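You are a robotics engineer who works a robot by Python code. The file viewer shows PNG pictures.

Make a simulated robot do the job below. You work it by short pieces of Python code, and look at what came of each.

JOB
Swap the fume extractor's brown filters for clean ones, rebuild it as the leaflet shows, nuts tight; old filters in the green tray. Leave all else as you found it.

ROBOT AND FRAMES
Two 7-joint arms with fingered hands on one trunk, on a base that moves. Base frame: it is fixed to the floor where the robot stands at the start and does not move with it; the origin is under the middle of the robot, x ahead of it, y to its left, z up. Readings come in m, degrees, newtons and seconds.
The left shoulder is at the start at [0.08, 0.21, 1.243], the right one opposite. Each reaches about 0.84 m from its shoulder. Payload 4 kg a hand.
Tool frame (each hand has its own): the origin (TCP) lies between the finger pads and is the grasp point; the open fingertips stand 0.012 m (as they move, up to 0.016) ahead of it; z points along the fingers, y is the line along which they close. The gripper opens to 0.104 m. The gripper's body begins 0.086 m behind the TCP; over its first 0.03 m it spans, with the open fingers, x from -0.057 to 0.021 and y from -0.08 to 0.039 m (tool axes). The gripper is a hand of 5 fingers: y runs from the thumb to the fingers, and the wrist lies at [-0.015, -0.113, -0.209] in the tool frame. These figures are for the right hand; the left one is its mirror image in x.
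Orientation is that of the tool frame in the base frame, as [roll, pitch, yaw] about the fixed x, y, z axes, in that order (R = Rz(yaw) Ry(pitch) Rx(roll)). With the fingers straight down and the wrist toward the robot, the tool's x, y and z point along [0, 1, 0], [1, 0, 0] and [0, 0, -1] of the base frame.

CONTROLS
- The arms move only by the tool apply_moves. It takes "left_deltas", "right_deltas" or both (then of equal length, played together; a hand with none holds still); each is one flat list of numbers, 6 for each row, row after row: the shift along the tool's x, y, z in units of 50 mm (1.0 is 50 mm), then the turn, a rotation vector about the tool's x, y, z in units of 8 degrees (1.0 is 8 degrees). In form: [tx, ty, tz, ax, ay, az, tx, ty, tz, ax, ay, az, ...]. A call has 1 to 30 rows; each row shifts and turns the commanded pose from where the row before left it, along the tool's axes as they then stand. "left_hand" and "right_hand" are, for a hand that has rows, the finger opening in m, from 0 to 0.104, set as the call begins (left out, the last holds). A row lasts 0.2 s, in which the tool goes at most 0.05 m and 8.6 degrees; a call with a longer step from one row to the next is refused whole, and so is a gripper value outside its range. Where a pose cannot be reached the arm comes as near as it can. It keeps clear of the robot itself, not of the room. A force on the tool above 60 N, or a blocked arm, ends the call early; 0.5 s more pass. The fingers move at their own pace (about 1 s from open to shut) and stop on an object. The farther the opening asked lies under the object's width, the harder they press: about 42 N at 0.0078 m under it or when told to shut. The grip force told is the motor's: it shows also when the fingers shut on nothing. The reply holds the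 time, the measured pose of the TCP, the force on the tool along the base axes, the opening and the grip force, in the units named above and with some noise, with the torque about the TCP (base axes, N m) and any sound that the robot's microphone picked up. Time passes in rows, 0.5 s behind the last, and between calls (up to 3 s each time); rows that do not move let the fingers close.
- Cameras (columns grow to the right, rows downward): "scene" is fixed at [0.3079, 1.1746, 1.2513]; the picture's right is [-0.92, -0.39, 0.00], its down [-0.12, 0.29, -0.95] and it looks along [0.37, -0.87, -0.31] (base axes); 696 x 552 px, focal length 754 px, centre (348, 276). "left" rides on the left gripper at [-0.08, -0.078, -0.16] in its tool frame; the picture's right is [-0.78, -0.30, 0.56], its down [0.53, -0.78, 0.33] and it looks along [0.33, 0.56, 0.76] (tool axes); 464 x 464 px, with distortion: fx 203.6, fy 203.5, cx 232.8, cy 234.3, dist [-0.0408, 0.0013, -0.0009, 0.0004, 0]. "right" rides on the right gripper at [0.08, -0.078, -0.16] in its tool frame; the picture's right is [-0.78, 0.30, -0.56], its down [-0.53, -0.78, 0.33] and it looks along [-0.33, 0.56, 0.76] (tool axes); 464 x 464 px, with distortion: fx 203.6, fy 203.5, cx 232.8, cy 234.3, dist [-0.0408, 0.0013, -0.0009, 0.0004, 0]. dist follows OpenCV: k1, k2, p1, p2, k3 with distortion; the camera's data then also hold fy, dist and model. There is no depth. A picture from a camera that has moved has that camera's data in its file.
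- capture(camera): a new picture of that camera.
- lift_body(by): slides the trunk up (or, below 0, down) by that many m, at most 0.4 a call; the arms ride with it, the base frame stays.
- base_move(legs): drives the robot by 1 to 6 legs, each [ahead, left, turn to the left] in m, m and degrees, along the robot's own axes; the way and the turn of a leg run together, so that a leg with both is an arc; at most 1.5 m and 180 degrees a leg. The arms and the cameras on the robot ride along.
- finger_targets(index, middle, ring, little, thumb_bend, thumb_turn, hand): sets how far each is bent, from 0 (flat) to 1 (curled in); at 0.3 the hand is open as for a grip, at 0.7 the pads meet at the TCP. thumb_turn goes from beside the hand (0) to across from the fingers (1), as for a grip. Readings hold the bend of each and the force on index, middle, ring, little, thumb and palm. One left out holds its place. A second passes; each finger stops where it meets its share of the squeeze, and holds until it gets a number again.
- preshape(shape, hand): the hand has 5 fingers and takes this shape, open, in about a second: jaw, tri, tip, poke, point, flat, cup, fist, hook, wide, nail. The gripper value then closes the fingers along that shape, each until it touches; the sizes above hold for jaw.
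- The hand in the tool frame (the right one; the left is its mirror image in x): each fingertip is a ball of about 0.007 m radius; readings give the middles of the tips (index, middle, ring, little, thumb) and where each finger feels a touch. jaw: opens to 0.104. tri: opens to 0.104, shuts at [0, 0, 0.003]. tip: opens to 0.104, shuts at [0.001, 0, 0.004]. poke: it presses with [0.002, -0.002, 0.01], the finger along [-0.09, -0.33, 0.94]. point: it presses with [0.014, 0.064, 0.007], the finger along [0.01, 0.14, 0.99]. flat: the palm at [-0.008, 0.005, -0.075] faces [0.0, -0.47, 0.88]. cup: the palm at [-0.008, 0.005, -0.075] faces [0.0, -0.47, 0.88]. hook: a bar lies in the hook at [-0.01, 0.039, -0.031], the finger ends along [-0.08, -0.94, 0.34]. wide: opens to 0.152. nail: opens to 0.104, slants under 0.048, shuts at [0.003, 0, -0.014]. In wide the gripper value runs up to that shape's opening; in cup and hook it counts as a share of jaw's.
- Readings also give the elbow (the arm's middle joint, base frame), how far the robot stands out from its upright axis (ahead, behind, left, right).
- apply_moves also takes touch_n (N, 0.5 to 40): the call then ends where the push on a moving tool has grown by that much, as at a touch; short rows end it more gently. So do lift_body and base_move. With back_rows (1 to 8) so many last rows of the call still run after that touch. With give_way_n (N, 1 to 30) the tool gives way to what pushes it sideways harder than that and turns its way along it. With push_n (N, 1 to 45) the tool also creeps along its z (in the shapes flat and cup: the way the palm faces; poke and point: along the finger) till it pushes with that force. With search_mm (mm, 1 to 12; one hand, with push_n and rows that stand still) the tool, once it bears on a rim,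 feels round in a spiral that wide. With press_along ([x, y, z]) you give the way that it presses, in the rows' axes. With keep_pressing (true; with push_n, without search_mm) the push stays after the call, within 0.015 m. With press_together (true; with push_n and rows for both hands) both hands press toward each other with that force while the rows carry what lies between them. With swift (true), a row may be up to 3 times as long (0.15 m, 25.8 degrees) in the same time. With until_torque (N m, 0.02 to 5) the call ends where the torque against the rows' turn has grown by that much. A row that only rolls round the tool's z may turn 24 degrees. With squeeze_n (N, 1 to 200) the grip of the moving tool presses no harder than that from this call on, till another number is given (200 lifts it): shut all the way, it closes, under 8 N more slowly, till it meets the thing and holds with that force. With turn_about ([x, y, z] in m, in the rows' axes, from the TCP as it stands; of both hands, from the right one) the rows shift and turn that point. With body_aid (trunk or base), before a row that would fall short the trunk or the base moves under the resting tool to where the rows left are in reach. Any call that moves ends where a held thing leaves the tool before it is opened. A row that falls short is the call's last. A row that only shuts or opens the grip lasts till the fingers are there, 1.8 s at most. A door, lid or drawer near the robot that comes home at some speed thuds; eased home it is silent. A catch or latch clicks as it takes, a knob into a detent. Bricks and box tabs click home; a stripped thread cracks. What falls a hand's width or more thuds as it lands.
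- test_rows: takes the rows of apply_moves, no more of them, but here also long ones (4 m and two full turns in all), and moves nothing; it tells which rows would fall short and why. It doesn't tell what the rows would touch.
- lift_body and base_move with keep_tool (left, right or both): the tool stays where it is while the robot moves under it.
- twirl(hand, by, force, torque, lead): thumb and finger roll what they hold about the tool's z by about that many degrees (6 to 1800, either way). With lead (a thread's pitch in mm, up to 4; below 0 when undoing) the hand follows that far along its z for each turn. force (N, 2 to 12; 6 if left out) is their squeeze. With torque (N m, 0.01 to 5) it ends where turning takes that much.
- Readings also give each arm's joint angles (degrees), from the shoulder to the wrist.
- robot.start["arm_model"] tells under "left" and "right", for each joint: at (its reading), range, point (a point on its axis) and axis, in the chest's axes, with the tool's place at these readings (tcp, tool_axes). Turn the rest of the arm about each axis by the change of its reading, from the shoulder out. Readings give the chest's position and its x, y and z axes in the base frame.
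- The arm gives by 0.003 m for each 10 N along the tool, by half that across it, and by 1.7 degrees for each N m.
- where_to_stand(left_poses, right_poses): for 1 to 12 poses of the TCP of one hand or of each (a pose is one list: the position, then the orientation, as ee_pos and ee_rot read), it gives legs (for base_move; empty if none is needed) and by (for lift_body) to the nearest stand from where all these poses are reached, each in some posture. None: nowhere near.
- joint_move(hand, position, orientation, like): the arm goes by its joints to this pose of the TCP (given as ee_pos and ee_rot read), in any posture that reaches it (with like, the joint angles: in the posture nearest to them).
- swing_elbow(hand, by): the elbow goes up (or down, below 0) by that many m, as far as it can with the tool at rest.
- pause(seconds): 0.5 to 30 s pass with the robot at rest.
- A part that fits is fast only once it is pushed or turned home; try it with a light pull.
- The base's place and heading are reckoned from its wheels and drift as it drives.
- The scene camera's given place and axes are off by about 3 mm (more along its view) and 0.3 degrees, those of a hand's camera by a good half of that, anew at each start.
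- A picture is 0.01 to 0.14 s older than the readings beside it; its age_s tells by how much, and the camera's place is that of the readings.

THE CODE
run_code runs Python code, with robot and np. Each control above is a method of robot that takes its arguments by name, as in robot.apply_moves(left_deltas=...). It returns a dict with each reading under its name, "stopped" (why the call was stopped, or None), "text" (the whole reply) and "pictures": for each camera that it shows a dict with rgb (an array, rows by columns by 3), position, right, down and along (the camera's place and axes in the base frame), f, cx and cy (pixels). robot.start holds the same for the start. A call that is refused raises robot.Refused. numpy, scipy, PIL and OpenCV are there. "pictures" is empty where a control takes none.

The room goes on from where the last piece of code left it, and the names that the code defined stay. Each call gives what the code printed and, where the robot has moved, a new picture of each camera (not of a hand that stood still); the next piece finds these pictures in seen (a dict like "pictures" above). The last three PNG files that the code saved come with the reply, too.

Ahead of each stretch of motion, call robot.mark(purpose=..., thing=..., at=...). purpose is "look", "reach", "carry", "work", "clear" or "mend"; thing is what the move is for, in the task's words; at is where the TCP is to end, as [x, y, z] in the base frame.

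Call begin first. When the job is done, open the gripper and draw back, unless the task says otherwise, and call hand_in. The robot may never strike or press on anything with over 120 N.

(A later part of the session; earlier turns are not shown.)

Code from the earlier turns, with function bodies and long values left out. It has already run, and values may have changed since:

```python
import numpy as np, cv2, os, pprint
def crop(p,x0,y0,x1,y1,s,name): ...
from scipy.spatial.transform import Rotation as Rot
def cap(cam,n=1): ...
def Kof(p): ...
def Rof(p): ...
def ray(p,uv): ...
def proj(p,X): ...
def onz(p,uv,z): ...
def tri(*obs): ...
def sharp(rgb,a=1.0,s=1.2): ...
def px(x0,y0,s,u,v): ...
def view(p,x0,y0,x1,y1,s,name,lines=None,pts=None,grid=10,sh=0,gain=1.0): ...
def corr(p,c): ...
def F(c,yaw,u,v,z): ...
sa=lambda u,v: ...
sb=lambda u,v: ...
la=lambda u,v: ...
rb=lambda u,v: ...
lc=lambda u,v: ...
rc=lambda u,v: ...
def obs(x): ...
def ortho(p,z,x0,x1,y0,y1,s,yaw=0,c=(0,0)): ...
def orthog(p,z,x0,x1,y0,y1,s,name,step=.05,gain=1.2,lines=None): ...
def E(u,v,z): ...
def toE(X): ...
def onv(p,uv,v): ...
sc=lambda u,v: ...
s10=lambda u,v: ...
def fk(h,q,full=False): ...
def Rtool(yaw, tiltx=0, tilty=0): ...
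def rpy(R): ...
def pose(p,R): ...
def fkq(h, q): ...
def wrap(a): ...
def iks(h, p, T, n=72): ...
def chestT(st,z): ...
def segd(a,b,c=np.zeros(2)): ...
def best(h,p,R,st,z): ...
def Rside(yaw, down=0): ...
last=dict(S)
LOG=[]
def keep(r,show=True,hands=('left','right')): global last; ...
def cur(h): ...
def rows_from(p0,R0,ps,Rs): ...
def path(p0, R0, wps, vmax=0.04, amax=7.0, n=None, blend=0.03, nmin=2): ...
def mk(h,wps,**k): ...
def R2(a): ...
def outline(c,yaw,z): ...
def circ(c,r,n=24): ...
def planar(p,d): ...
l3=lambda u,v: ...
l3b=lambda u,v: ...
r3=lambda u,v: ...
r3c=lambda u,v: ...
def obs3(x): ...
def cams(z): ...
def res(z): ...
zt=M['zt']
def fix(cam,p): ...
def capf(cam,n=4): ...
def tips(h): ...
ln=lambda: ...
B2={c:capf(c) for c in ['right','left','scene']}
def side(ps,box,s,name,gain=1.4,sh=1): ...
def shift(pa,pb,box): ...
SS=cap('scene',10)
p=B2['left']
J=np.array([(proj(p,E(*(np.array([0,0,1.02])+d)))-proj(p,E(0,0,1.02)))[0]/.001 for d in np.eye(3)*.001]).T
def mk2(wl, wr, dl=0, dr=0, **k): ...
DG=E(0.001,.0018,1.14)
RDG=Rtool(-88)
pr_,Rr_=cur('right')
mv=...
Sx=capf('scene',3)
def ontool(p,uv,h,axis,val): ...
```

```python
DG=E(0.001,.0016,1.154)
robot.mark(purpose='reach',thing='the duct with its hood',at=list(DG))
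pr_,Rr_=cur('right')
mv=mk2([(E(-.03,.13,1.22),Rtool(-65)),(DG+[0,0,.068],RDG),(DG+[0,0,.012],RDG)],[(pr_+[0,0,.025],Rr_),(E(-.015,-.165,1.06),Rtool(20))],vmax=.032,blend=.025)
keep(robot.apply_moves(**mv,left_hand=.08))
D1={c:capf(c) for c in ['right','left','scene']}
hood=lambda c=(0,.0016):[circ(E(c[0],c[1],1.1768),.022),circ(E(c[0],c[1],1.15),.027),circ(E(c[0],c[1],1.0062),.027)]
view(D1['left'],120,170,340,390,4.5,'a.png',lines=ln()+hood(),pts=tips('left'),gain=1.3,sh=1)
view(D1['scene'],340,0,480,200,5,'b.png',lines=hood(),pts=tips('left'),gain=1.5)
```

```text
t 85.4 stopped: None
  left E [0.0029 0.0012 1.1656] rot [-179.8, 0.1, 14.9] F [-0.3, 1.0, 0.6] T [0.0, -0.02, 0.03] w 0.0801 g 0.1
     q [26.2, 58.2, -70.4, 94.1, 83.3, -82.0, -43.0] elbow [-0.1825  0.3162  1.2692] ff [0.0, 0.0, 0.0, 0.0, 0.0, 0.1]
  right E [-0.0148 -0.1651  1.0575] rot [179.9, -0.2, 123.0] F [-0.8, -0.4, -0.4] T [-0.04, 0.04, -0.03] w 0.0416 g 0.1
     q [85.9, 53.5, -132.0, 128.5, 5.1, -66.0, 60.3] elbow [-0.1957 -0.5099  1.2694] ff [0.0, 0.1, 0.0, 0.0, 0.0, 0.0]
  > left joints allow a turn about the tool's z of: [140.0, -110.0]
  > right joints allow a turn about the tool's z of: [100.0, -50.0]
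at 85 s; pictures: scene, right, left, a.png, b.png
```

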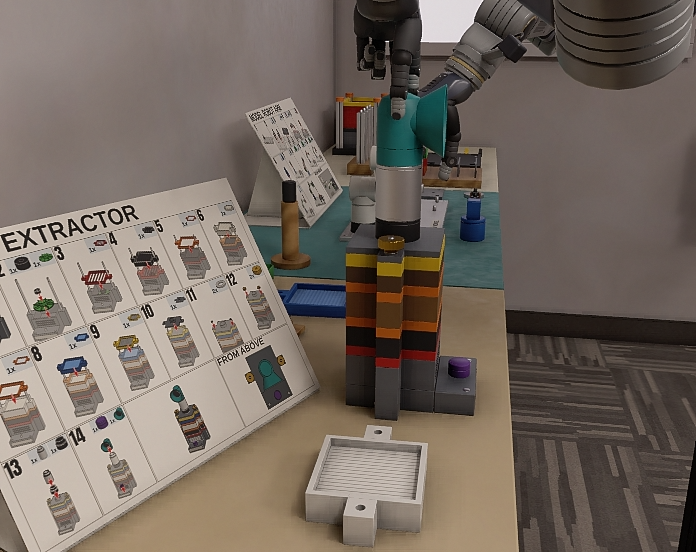

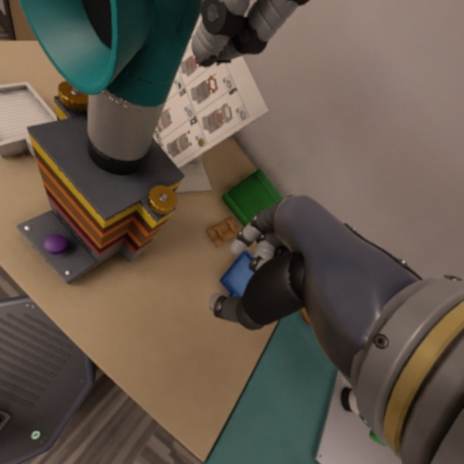

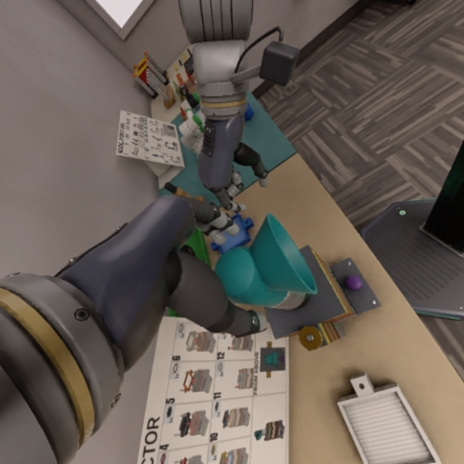

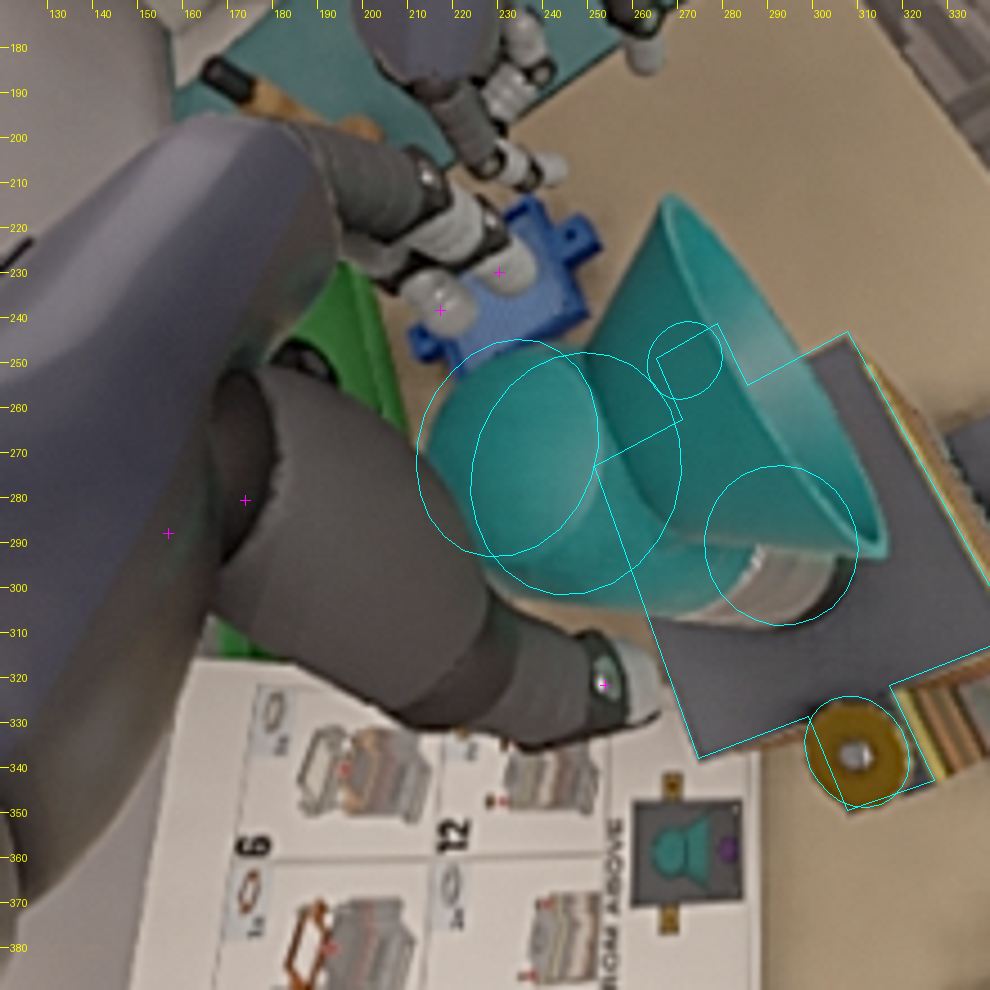

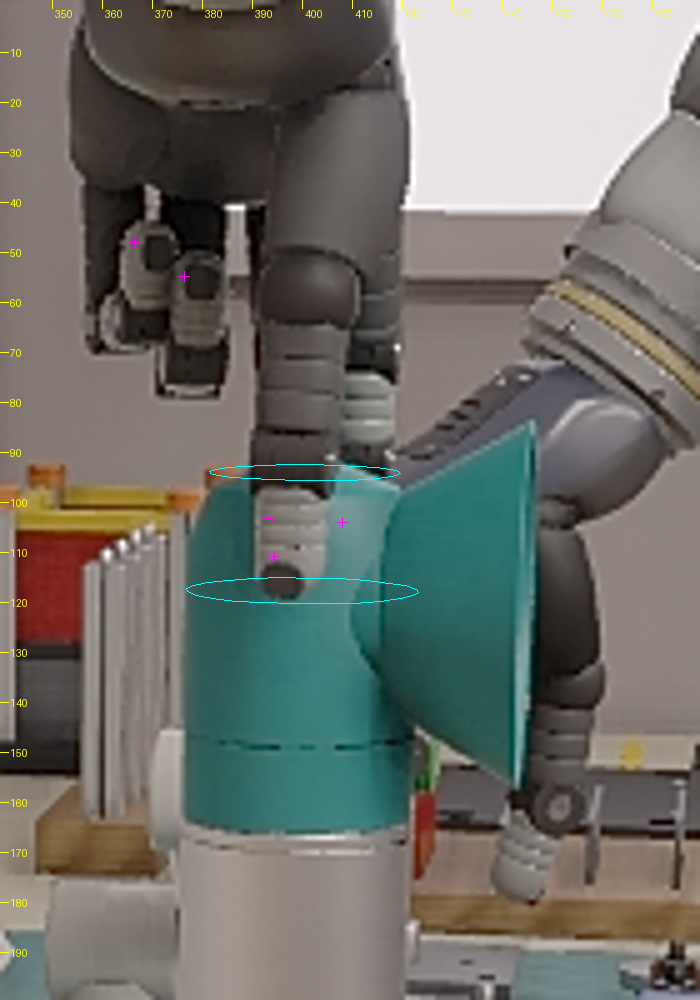

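```python
def touch(h):
    t=[l for l in LOG[-1].split('\n') if l.startswith(h+'_touch')];return t[0] if t else None
DG=E(0.0035,.0022,1.154)
rows=mk('left',[(DG,RDG)],vmax=.006)
robot.mark(purpose='reach',thing='the duct with its hood',at=list(DG))
keep(robot.apply_moves(left_deltas=rows,touch_n=3),hands=['left'])
if not last['stopped']:
    keep(robot.apply_moves(left_deltas=[0.]*6,left_hand=0.0,squeeze_n=14),hands=['left'])
    print(touch('left'),np.array(last['left_fingertips']))
D2={c:capf(c) for c in ['right','left','scene']}
view(D2['left'],120,170,340,390,4.5,'a.png',lines=ln()+hood(),pts=tips('left'),gain=1.3,sh=1)
view(D2['scene'],340,20,480,260,5,'b.png',lines=hood(),pts=list(tips('left'))+list(tips('right')),gain=1.5)
```

```text
t 86.5 stopped: None
  left E [0.0018 0.0007 1.1536] rot [179.7, 0.0, 14.9] F [-0.2, 0.6, -0.3] T [0.01, 0.01, 0.02] w 0.0801 g 0.1
     q [26.8, 56.4, -71.4, 93.6, 82.2, -80.9, -44.5] elbow [-0.1885  0.3136  1.2649] ff [0.0, 0.0, 0.1, 0.0, 0.1, 0.1]
  > left joints allow a turn about the tool's z of: [140.0, -110.0]
t 88.2 stopped: None
  left E [0.0019 0.0004 1.1538] rot [179.7, 0.0, 14.9] F [-0.3, -0.5, -0.1] T [-0.04, 0.02, 0.05] w 0.0496 g 10.3
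     q [26.7, 56.4, -71.4, 93.6, 82.2, -80.9, -44.5] elbow [-0.1885  0.3136  1.2649] ff [0.9, 0.0, 0.0, 0.0, 0.9, 0.0]
  > left joints allow a turn about the tool's z of: [140.0, -110.0]
left_touch: [[-0.0085, 0.0222, 0.0049], -, -, -, [0.0005, -0.0312, 0.0028]] [[-0.0092  0.0285  0.005 ]
 [ 0.0086  0.0298  0.0036]
 [ 0.0248 -0.0068 -0.0546]
 [ 0.036  -0.0087 -0.0619]
 [-0.0002 -0.0379  0.0027]]
at 88 s; pictures: scene, left, a.png, b.png
```

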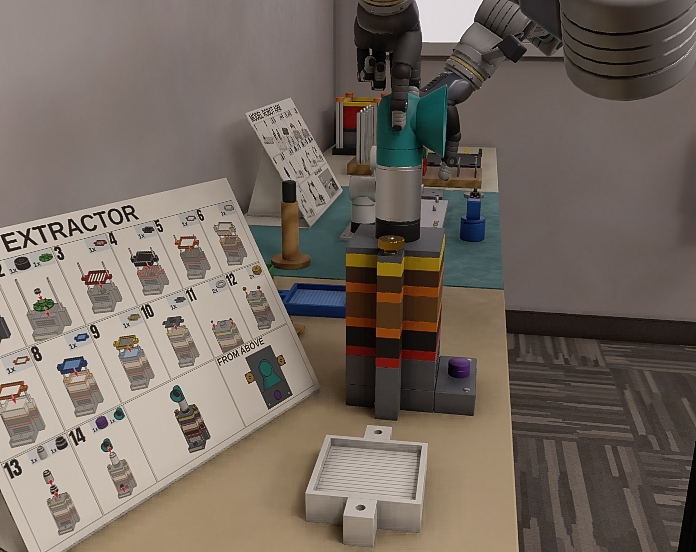

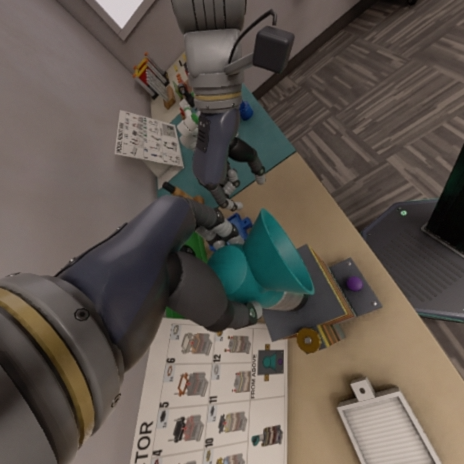

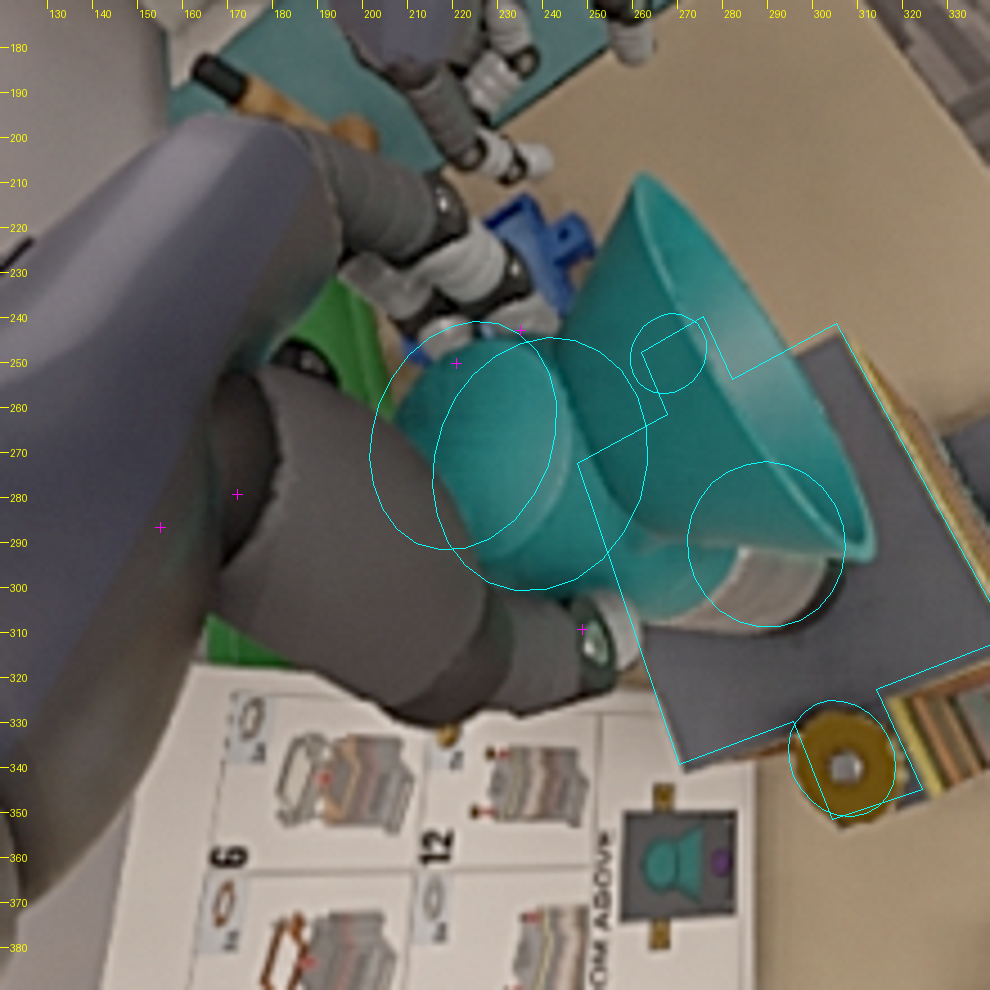

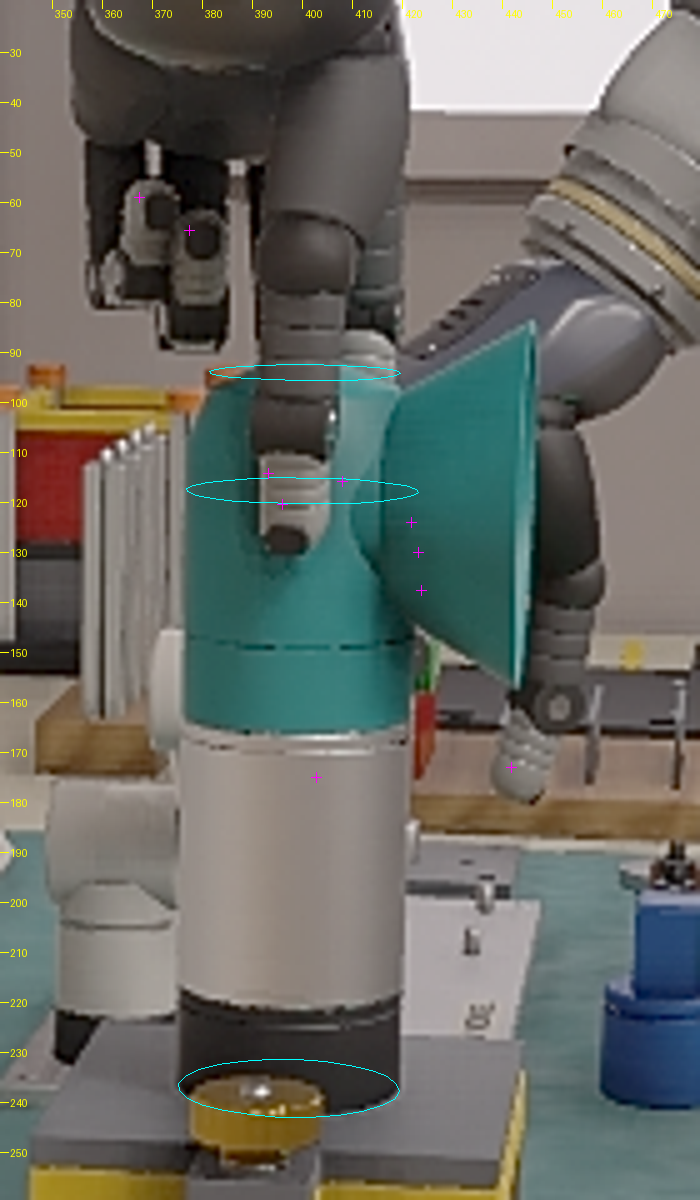

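```python
for i in range(4):
    r=robot.capture(camera='left')
    print(r.get('time_s'),r.get('left_ee_pos'),r.get('left_ee_rot'),r.get('left_contact_force'),r.get('left_finger forces'),r['pictures']['left']['position'],r['pictures']['left']['along'])
print(r['text'])
```

```text
None None None None None [0.4991 0.3756 1.3127] [ 0.4657 -0.4544 -0.7594]
None None None None None [0.4991 0.3756 1.3127] [ 0.4657 -0.4544 -0.7594]
None None None None None [0.4991 0.3756 1.3127] [ 0.4657 -0.4544 -0.7594]
None None None None None [0.4991 0.3756 1.3127] [ 0.4657 -0.4544 -0.7594]
taken
at 88 s; pictures: none, as the robot has not moved
```

```python
DP=E(-.02,.38,1.154-1.0062+zt)
robot.mark(purpose='carry',thing='the duct with its hood',at=list(DP))
p,R=cur('left')
rows=[0.]*18+mk('left',[(p+[0,0,.032],R)],vmax=.007)
keep(robot.apply_moves(left_deltas=rows+[0.]*12),hands=['left'])
print(touch('left'),np.array(last['left_fingertips']),last.get('left_mean force'))
D3={c:capf(c) for c in ['right','left','scene']}
view(D3['right'],60,60,220,240,5,'a.png',gain=1.4,sh=1)
view(D3['scene'],340,20,480,260,5,'b.png',gain=1.5)
```

```text
t 90.8 stopped: None
  left E [0.0006 0.0011 1.1853] rot [179.8, 0.0, 14.9] F [-0.6, 0.8, -1.9] T [-0.02, 0.02, 0.03] w 0.0453 g 13.9
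     q [25.6, 59.7, -68.0, 95.1, 84.7, -83.8, -41.2] elbow [-0.178   0.3157  1.2769] ff [6.9, 6.6, 0.0, 0.0, 13.4, 0.0]
  > left joints allow a turn about the tool's z of: [140.0, -190.0]
left_touch: [[-0.0079, 0.0236, 0.0036], [0.0083, 0.0233, 0.0042], -, -, [0.001, -0.0299, 0.0031]] [[-0.0095  0.0273  0.0038]
 [ 0.0091  0.028   0.0042]
 [ 0.0248 -0.0046 -0.0652]
 [ 0.0375 -0.0055 -0.0702]
 [-0.0002 -0.0348  0.0031]] [0.05, 0.32, -1.9]
at 91 s; pictures: scene, left, a.png, b.png
```

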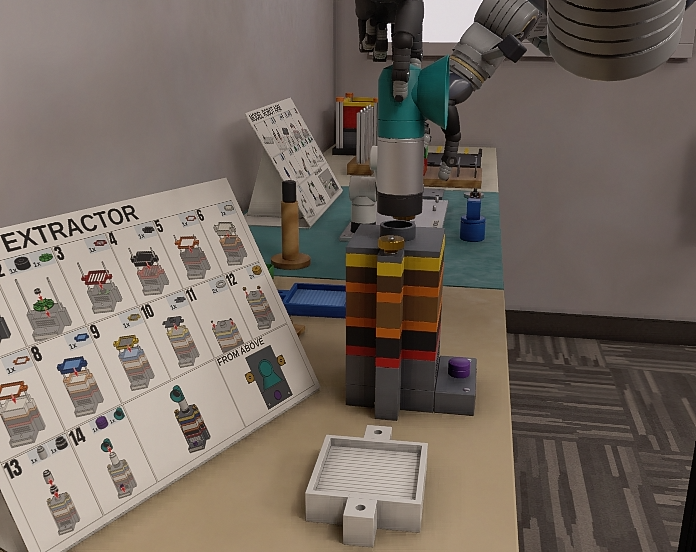

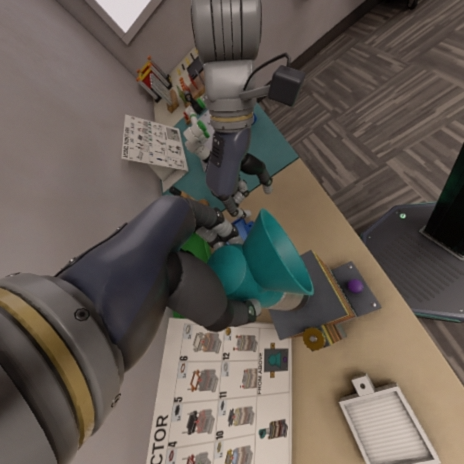

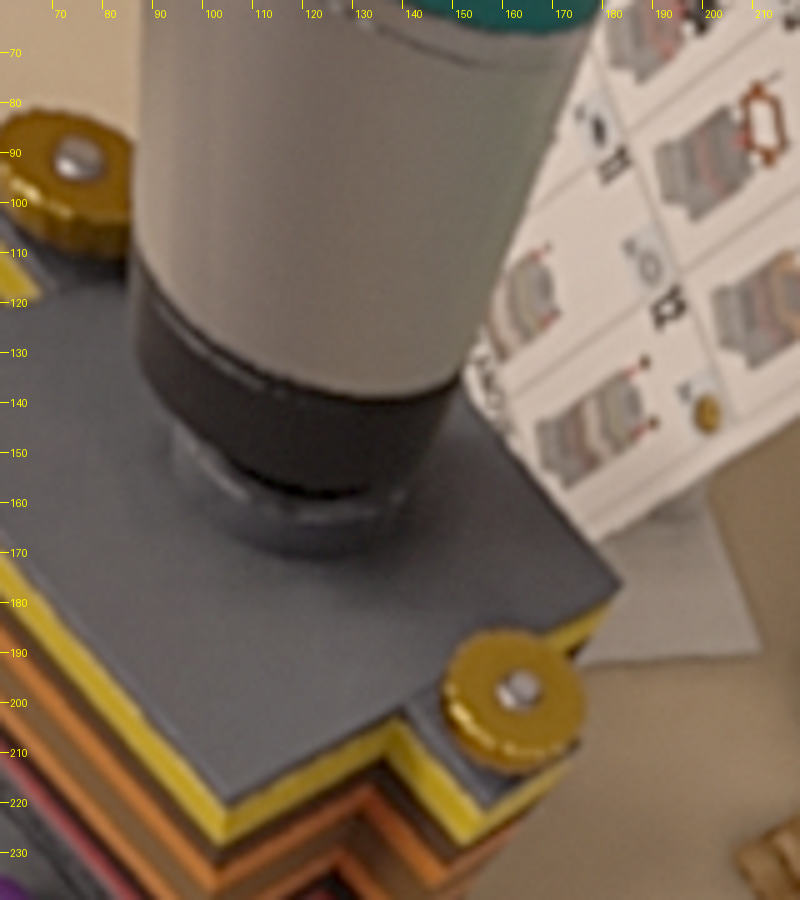

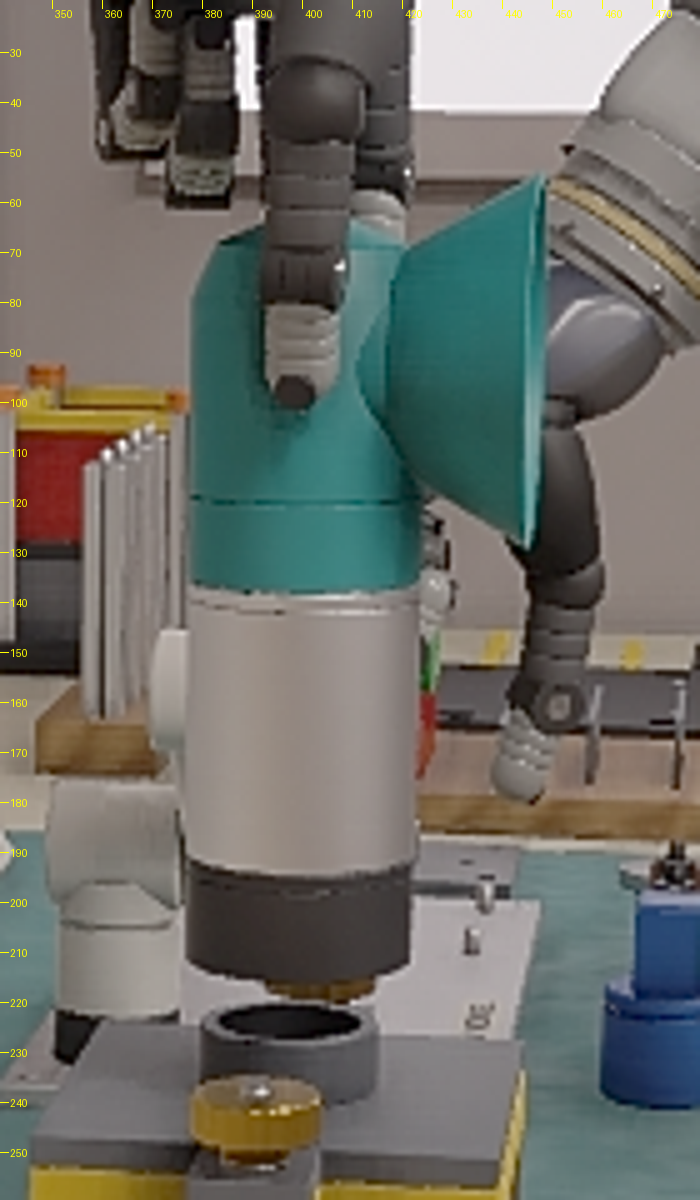

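```python
DUCT_up=cur('left');RDP=Rtool(-72)
p,R=cur('left');NR=E(0.002,-.0673,1.0212);RN=Rtool(15)
mv=mk2([(p+[0,0,.016],R),(E(-.01,.17,1.20),Rtool(-82)),(E(-.02,.38,1.04),RDP),(DP+[0,0,.008],RDP)],[(NR+[0,0,.03],RN),(NR,RN)],dr=7,vmax=.028,blend=.025)
print(len(mv['left_deltas'])/6,robot.test_rows(**mv)['text'])
robot.mark(purpose='carry',thing='the duct with its hood',at=list(DP))
keep(robot.apply_moves(**mv))
rows=mk('left',[(DP-[0,0,.006],RDP)],vmax=.003)
keep(robot.apply_moves(left_deltas=rows,touch_n=2.5),hands=['left'])
D4={c:capf(c) for c in ['right','left','scene']}
view(D4['right'],150,190,310,350,6,'a.png',lines=ln(),pts=tips('right'),gain=1.3,sh=1)
```

```text
21.0 every row is in reach
left fingertips at the last pose, as now bent (base frame): [[0.499, 0.658, 0.952], [0.515, 0.666, 0.952], [0.512, 0.702, 1.021], [0.521, 0.71, 1.026], [0.475, 0.715, 0.953]]
right fingertips at the last pose, as now bent (base frame): [[0.638, 0.267, 1.019], [0.614, 0.244, 1.07], [0.619, 0.229, 1.078], [0.623, 0.218, 1.085], [0.588, 0.24, 1.02]]
t 96.3 stopped: None
  left E [-0.0186  0.3792  0.956 ] rot [180.0, 0.3, 30.6] F [-0.3, 0.4, -1.0] T [0.01, 0.01, -0.01] w 0.0452 g 13.9
     q [55.3, 50.9, -67.9, 41.8, 84.6, -84.3, -108.9] elbow [-0.3028  0.3595  1.2381] ff [7.0, 6.3, 0.0, 0.0, 13.1, 0.0]
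  right E [ 0.0012 -0.0679  1.025 ] rot [-179.5, 0.5, 117.7] F [1.2, -0.9, 0.5] T [-0.02, 0.02, 0.0] w 0.0416 g 0.1
     q [61.9, 31.1, -117.1, 113.5, -5.1, -80.1, 62.8] elbow [-0.1623 -0.4001  1.1811] ff [0.0, 0.0, 0.0, 0.0, 0.1, 0.0]
  > left joints allow a turn about the tool's z of: [70.0, -270.0]
  > right joints allow a turn about the tool's z of: [50.0, -70.0]
t 98.4 stopped: stopped in row 7 (left hand): the force on the tool changed by as much as was asked; the commanded pose now lies on the row's line, as far along as the tool got
  left E [-0.0184  0.3797  0.9443] rot [179.9, -0.1, 31.1] F [0.0, -0.7, 0.0] T [-0.02, 0.0, 0.0] w 0.0451 g 13.8
     q [54.8, 50.1, -67.3, 39.8, 84.4, -83.0, -110.6] elbow [-0.3004  0.3562  1.2349] ff [7.1, 7.1, 0.0, 0.1, 13.9, 0.0]
  > left joints allow a turn about the tool's z of: [60.0, -270.0]
  > stopped in row 7 (left hand): the force on the tool changed by as much as was asked; the commanded pose now lies on the row's line, as far along as the tool got
at 98 s; pictures: scene, right, left, a.png
```

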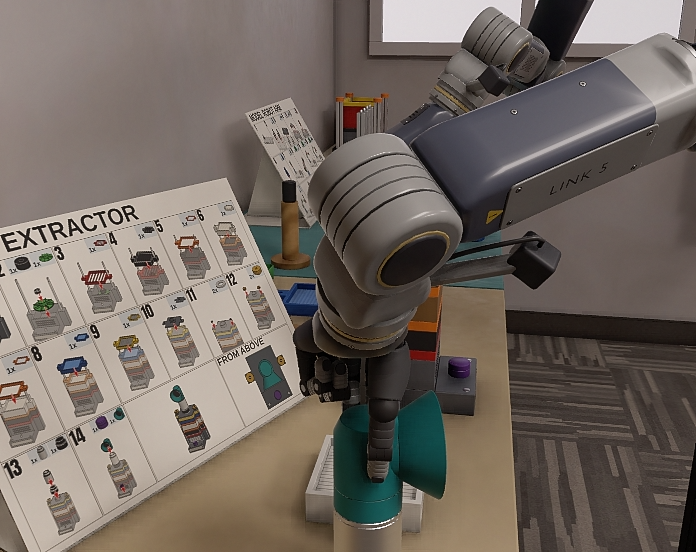

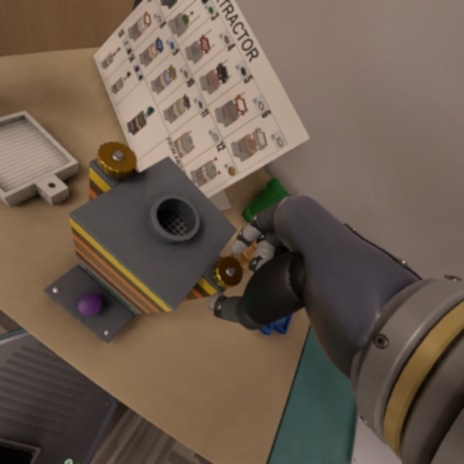

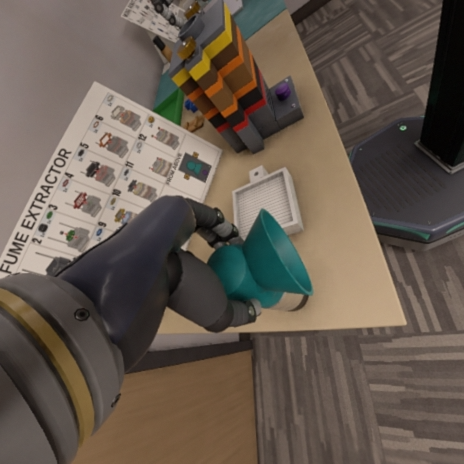

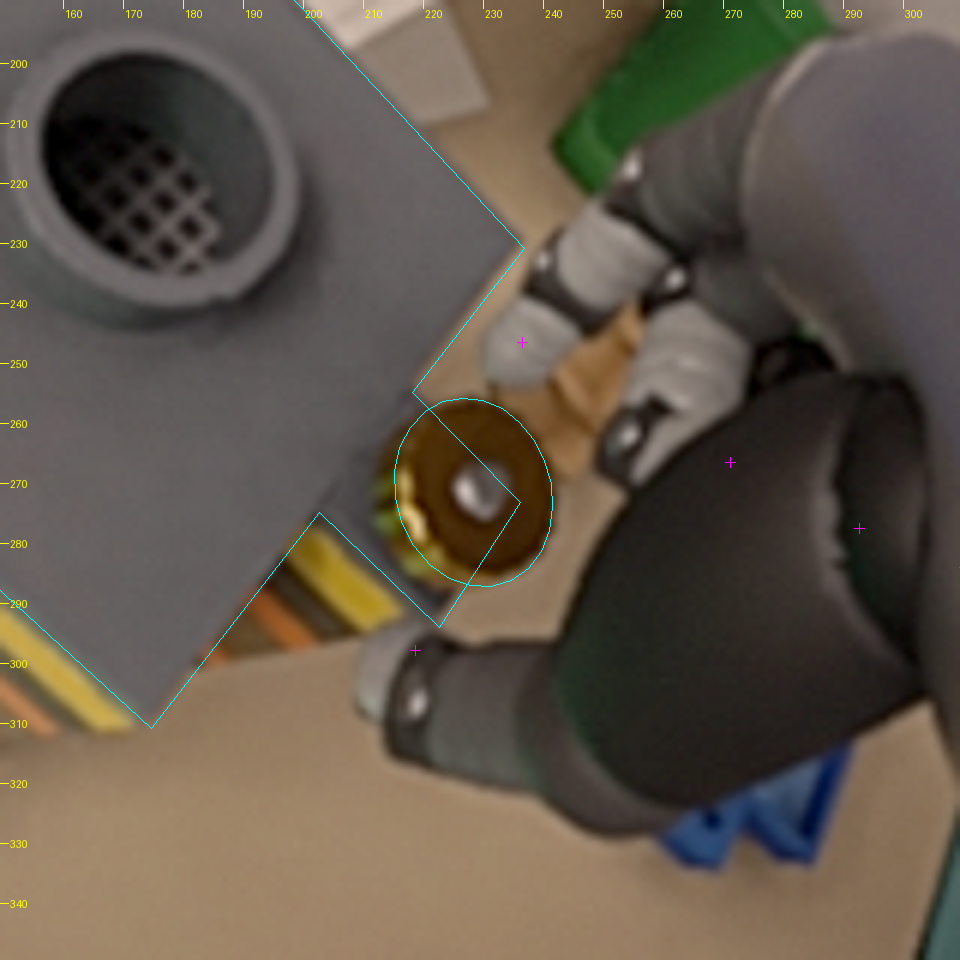

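```python
DUCT_park=cur('left');DUCT_ref=D4['left']
print(toE(last['right_ee_pos']),last['right_ee_rot'])
CMD={}
def sync(h): CMD[h]=cur(h)
def blendcmd(h,g=.35):
    p,R=CMD[h];q,Q=cur(h)
    CMD[h]=(p+g*(q-p),Rot.from_rotvec(g*Rot.from_matrix(Q@R.T).as_rotvec()).as_matrix()@R)
def mk(h,wps,**k):
    p0,R0=CMD[h];ps,Rs=path(p0,R0,wps,**k);return rows_from(p0,R0,ps,Rs)
def adv(p,R,rows):
    for r in np.reshape(rows,(-1,6)):
        p=p+R@r[:3]*.05;R=R@Rot.from_rotvec(np.radians(r[3:]*8)).as_matrix()
    return p,R
def go(show=None,g=.35,**kw):
    r=robot.apply_moves(**kw);hs=[h for h in ('left','right') if h+'_deltas' in kw]
    keep(r,hands=show or hs)
    for h in hs:
        if r['stopped'] or any(k in kw for k in ('give_way_n','push_n','body_aid')): sync(h)
        else:
            CMD[h]=adv(*CMD[h],kw[h+'_deltas'])
            print('   ',h,'measured-commanded mm',(toE(cur(h)[0])-toE(CMD[h][0]))*1e3,'deg',np.degrees(Rot.from_matrix(cur(h)[1]@CMD[h][1].T).as_rotvec()).round(2))
            blendcmd(h,g)
    return r
sync('left');sync('right')
robot.mark(purpose='clear',thing='the duct with its hood',at=list(E(-.02,.36,1.04)))
p,R=CMD['left']
mv=mk2([(p+[0,0,.085],R),(E(-.01,.20,1.09),Rtool(-35)),(E(0.002,.08,1.07),Rtool(-15))],[(NR,RN)],dl=3,vmax=.036,blend=.025)
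go(**mv,left_hand=.085)
```

```text
[ 0.0013 -0.068   1.0248] [-179.5, 0.5, 117.7]
t 103.0 stopped: None
  left E [0.0008 0.0813 1.0681] rot [179.9, 0.1, 88.1] F [-0.5, -0.6, 0.1] T [-0.01, -0.02, -0.02] w 0.0843 g 0.0
     q [58.0, 15.8, -85.6, 112.9, 13.9, -76.1, 5.0] elbow [-0.359   0.2226  1.1422] ff [0.0, 0.1, 0.1, 0.0, 0.1, 0.0]
  right E [ 0.0017 -0.0668  1.0216] rot [179.8, 0.1, 117.6] F [-0.1, 0.5, 0.0] T [0.01, 0.0, 0.0] w 0.0416 g 0.1
     q [62.6, 31.2, -118.2, 113.2, -5.7, -79.0, 63.7] elbow [-0.1645 -0.4023  1.1799] ff [0.0, 0.0, 0.1, 0.0, 0.0, 0.0]
  > left joints allow a turn about the tool's z of: [210.0, -70.0]
  > right joints allow a turn about the tool's z of: [60.0, -70.0]
    left measured-commanded mm [-1.2335  1.303  -1.9   ] deg [-0.1  -0.1   0.19]
    right measured-commanded mm [-0.2925  0.5493  0.4   ] deg [ 0.   -0.22 -0.31]
at 103 s; pictures: scene, left
```

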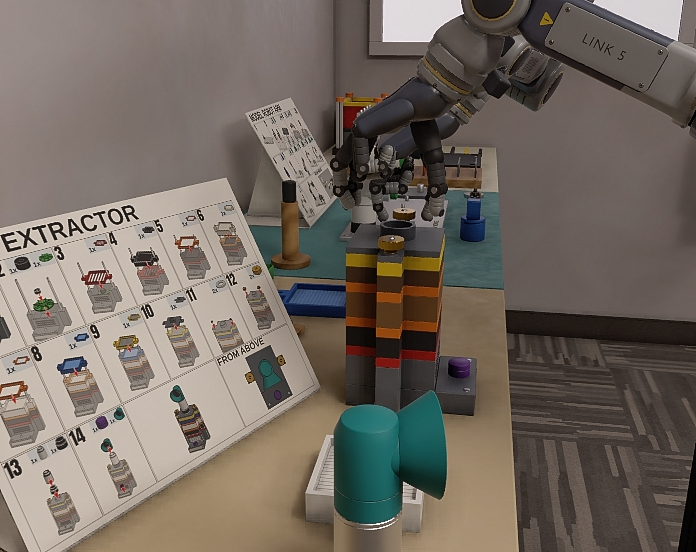

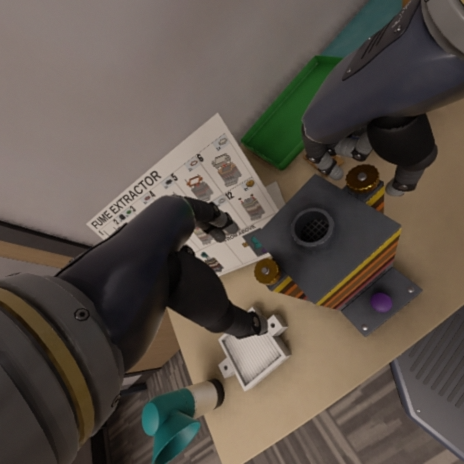

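```python
robot.mark(purpose='reach',thing='the left nut',at=list(E(0.002,.0712,1.0212)))
keep(robot.preshape(shape='tip',hand='left'),show=False)
go(left_deltas=mk('left',[(E(0.002,.08,1.06),Rtool(-42))]),left_hand=.044)
D5={c:capf(c) for c in ['right','left','scene']}
robot.mark(purpose='work',thing='undo the right nut',at=list(NR))
r=robot.twirl(hand='right',by=-360,force=8,lead=-1.25);keep(r,hands=['right']);sync('right')
print(touch('right'),np.array(last['right_fingertips'])[[0,4]])
D6={c:capf(c) for c in ['right','left','scene']}
side([D5['right'],D6['right']],(200,240,260,310),10,'a.png')
uv=proj(D6['left'],E(0,-.069,1.02))[0].astype(int)
side([D5['left'],D6['left']],(uv[0]-30,uv[1]-30,uv[0]+30,uv[1]+30),10,'b.png')
side([D5['scene'],D6['scene']],(370,185,440,265),8,'c.png',sh=0)
```

```text
t 105.6 stopped: None
  left E [0.0011 0.0817 1.0585] rot [-179.8, -0.4, 61.1] F [0.8, -0.1, 0.5] T [0.01, 0.0, 0.02] w 0.0445 g 0.1
     q [56.1, 28.3, -83.5, 105.5, 41.8, -71.9, -20.6] elbow [-0.3326  0.2764  1.1668] ff [0.0, 0.0, 0.0, 0.0, 0.1, 0.0]
  > left joints allow a turn about the tool's z of: [180.0, -100.0]
    left measured-commanded mm [-0.9268  1.7457 -1.5   ] deg [ 0.45 -0.02  0.19]
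t 176.0 stopped: None
  right E [ 0.0024 -0.0664  1.0227] rot [-179.7, 0.4, 116.9] F [0.0, 1.0, -0.3] T [-0.02, 0.03, 0.07] w 0.0334 g 0.0
     q [65.9, 25.8, -117.1, 112.8, -8.1, -80.0, 57.9] elbow [-0.1885 -0.3892  1.1674] ff [0.1, 0.0, 0.1, 0.0, 0.0, 0.0]
  > fingers rolled: -360.0
  > strokes: 7
None [[-0.0001  0.0244  0.0044]
 [ 0.     -0.025   0.0026]]
at 176 s; pictures: scene, right, left, a.png, b.png, c.png
```

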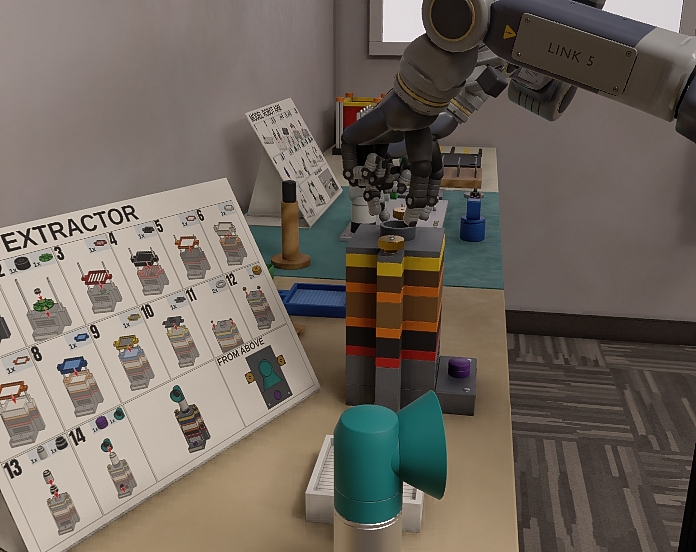

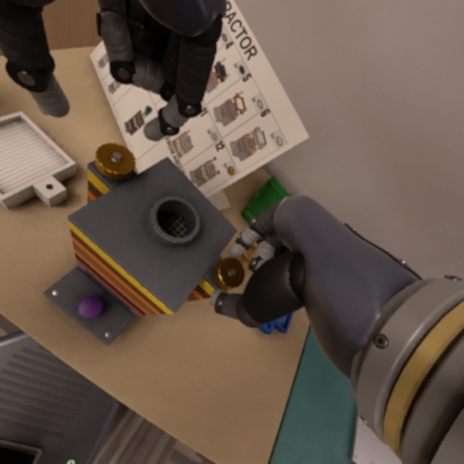

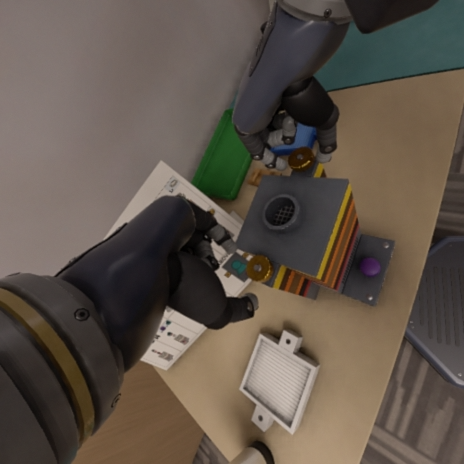

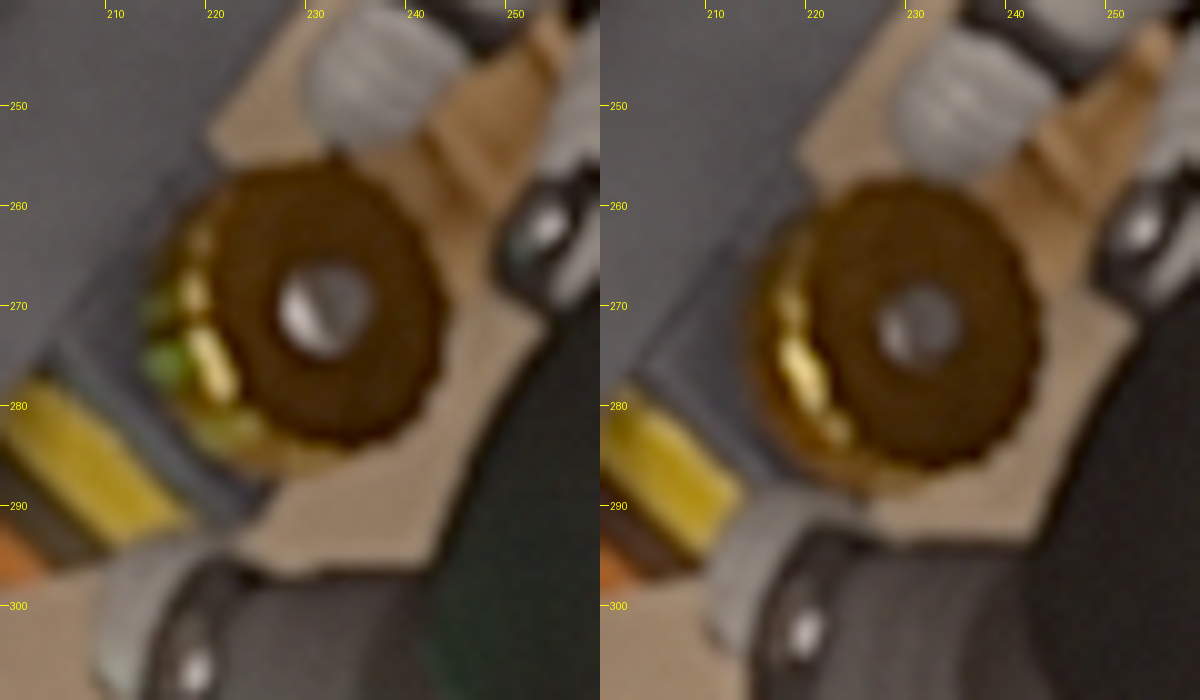

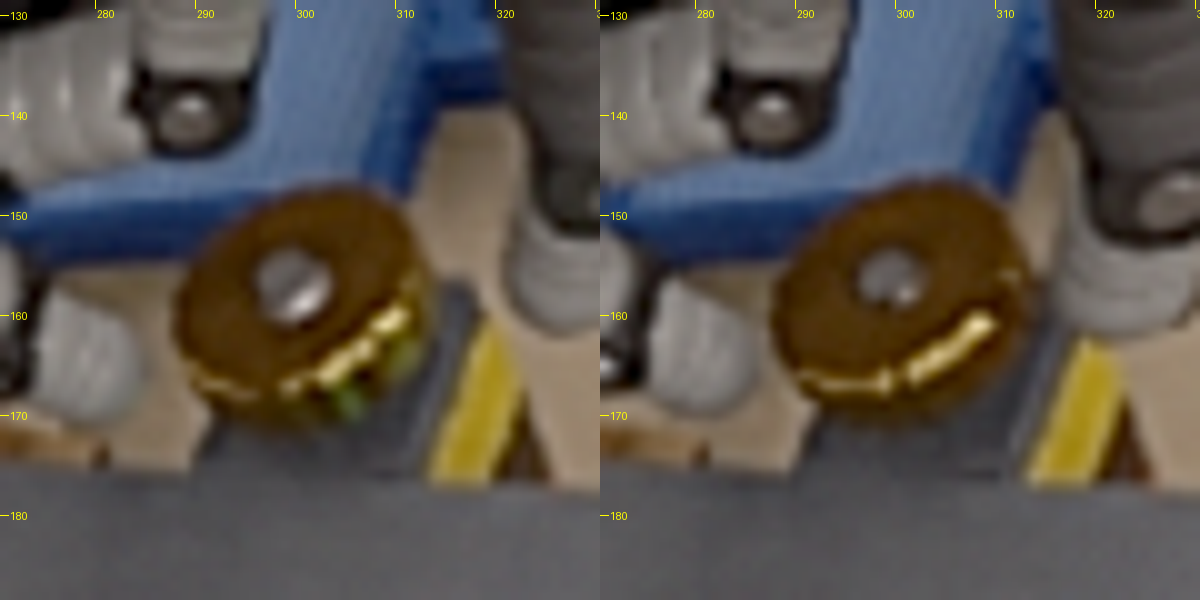

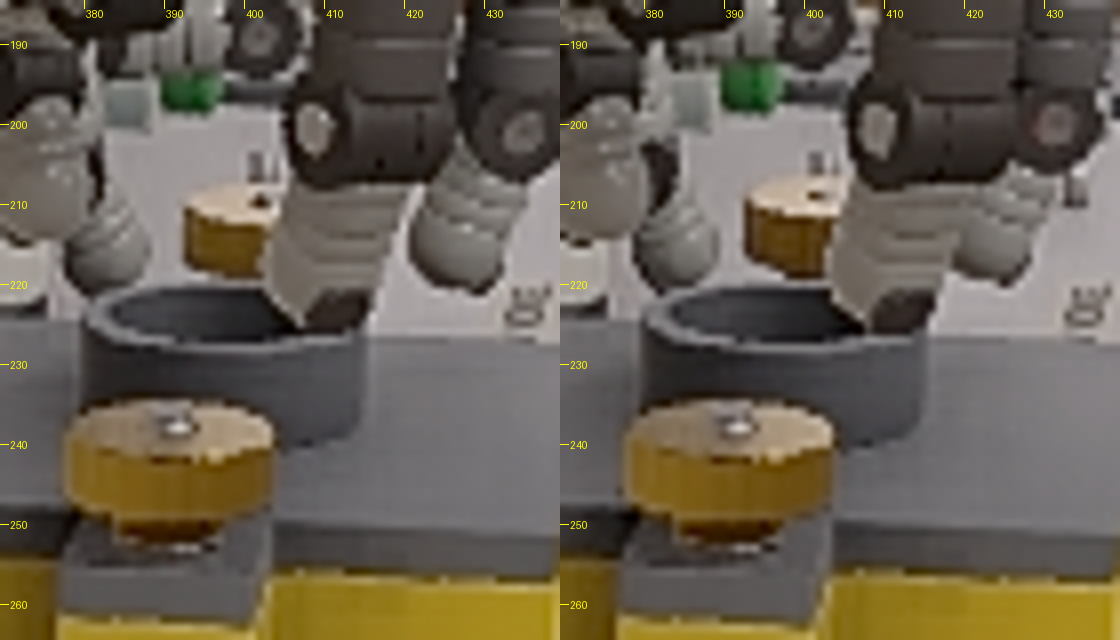

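```python
r=robot.twirl(hand='right',by=-1080,force=8,lead=-1.25);keep(r,hands=['right']);sync('right')
print(touch('right'),np.array(last['right_fingertips'])[[0,4]])
D7={c:capf(c) for c in ['right','left','scene']}
side([D6['right'],D7['right']],(200,240,260,310),10,'a.png')
side([D6['left'],D7['left']],(uv[0]-30,uv[1]-30,uv[0]+30,uv[1]+30),10,'b.png')
side([D6['scene'],D7['scene']],(370,185,440,265),8,'c.png',sh=0)
```

```text
t 243.6 stopped: None
  right E [ 0.0022 -0.0671  1.0275] rot [-179.1, 0.3, 166.3] F [-0.5, 0.4, 0.1] T [-0.02, -0.02, -0.01] w 0.0329 g 0.1
     q [66.7, 45.7, -112.2, 110.2, 38.3, -53.1, 4.8] elbow [-0.1395 -0.4519  1.2253] ff [0.1, 0.1, 0.0, 0.0, 0.0, 0.0]
  > fingers rolled: -411.0
  > strokes: 6
None [[ 0.      0.0236  0.0038]
 [ 0.     -0.025   0.0026]]
at 244 s; pictures: scene, right, a.png, b.png, c.png
```

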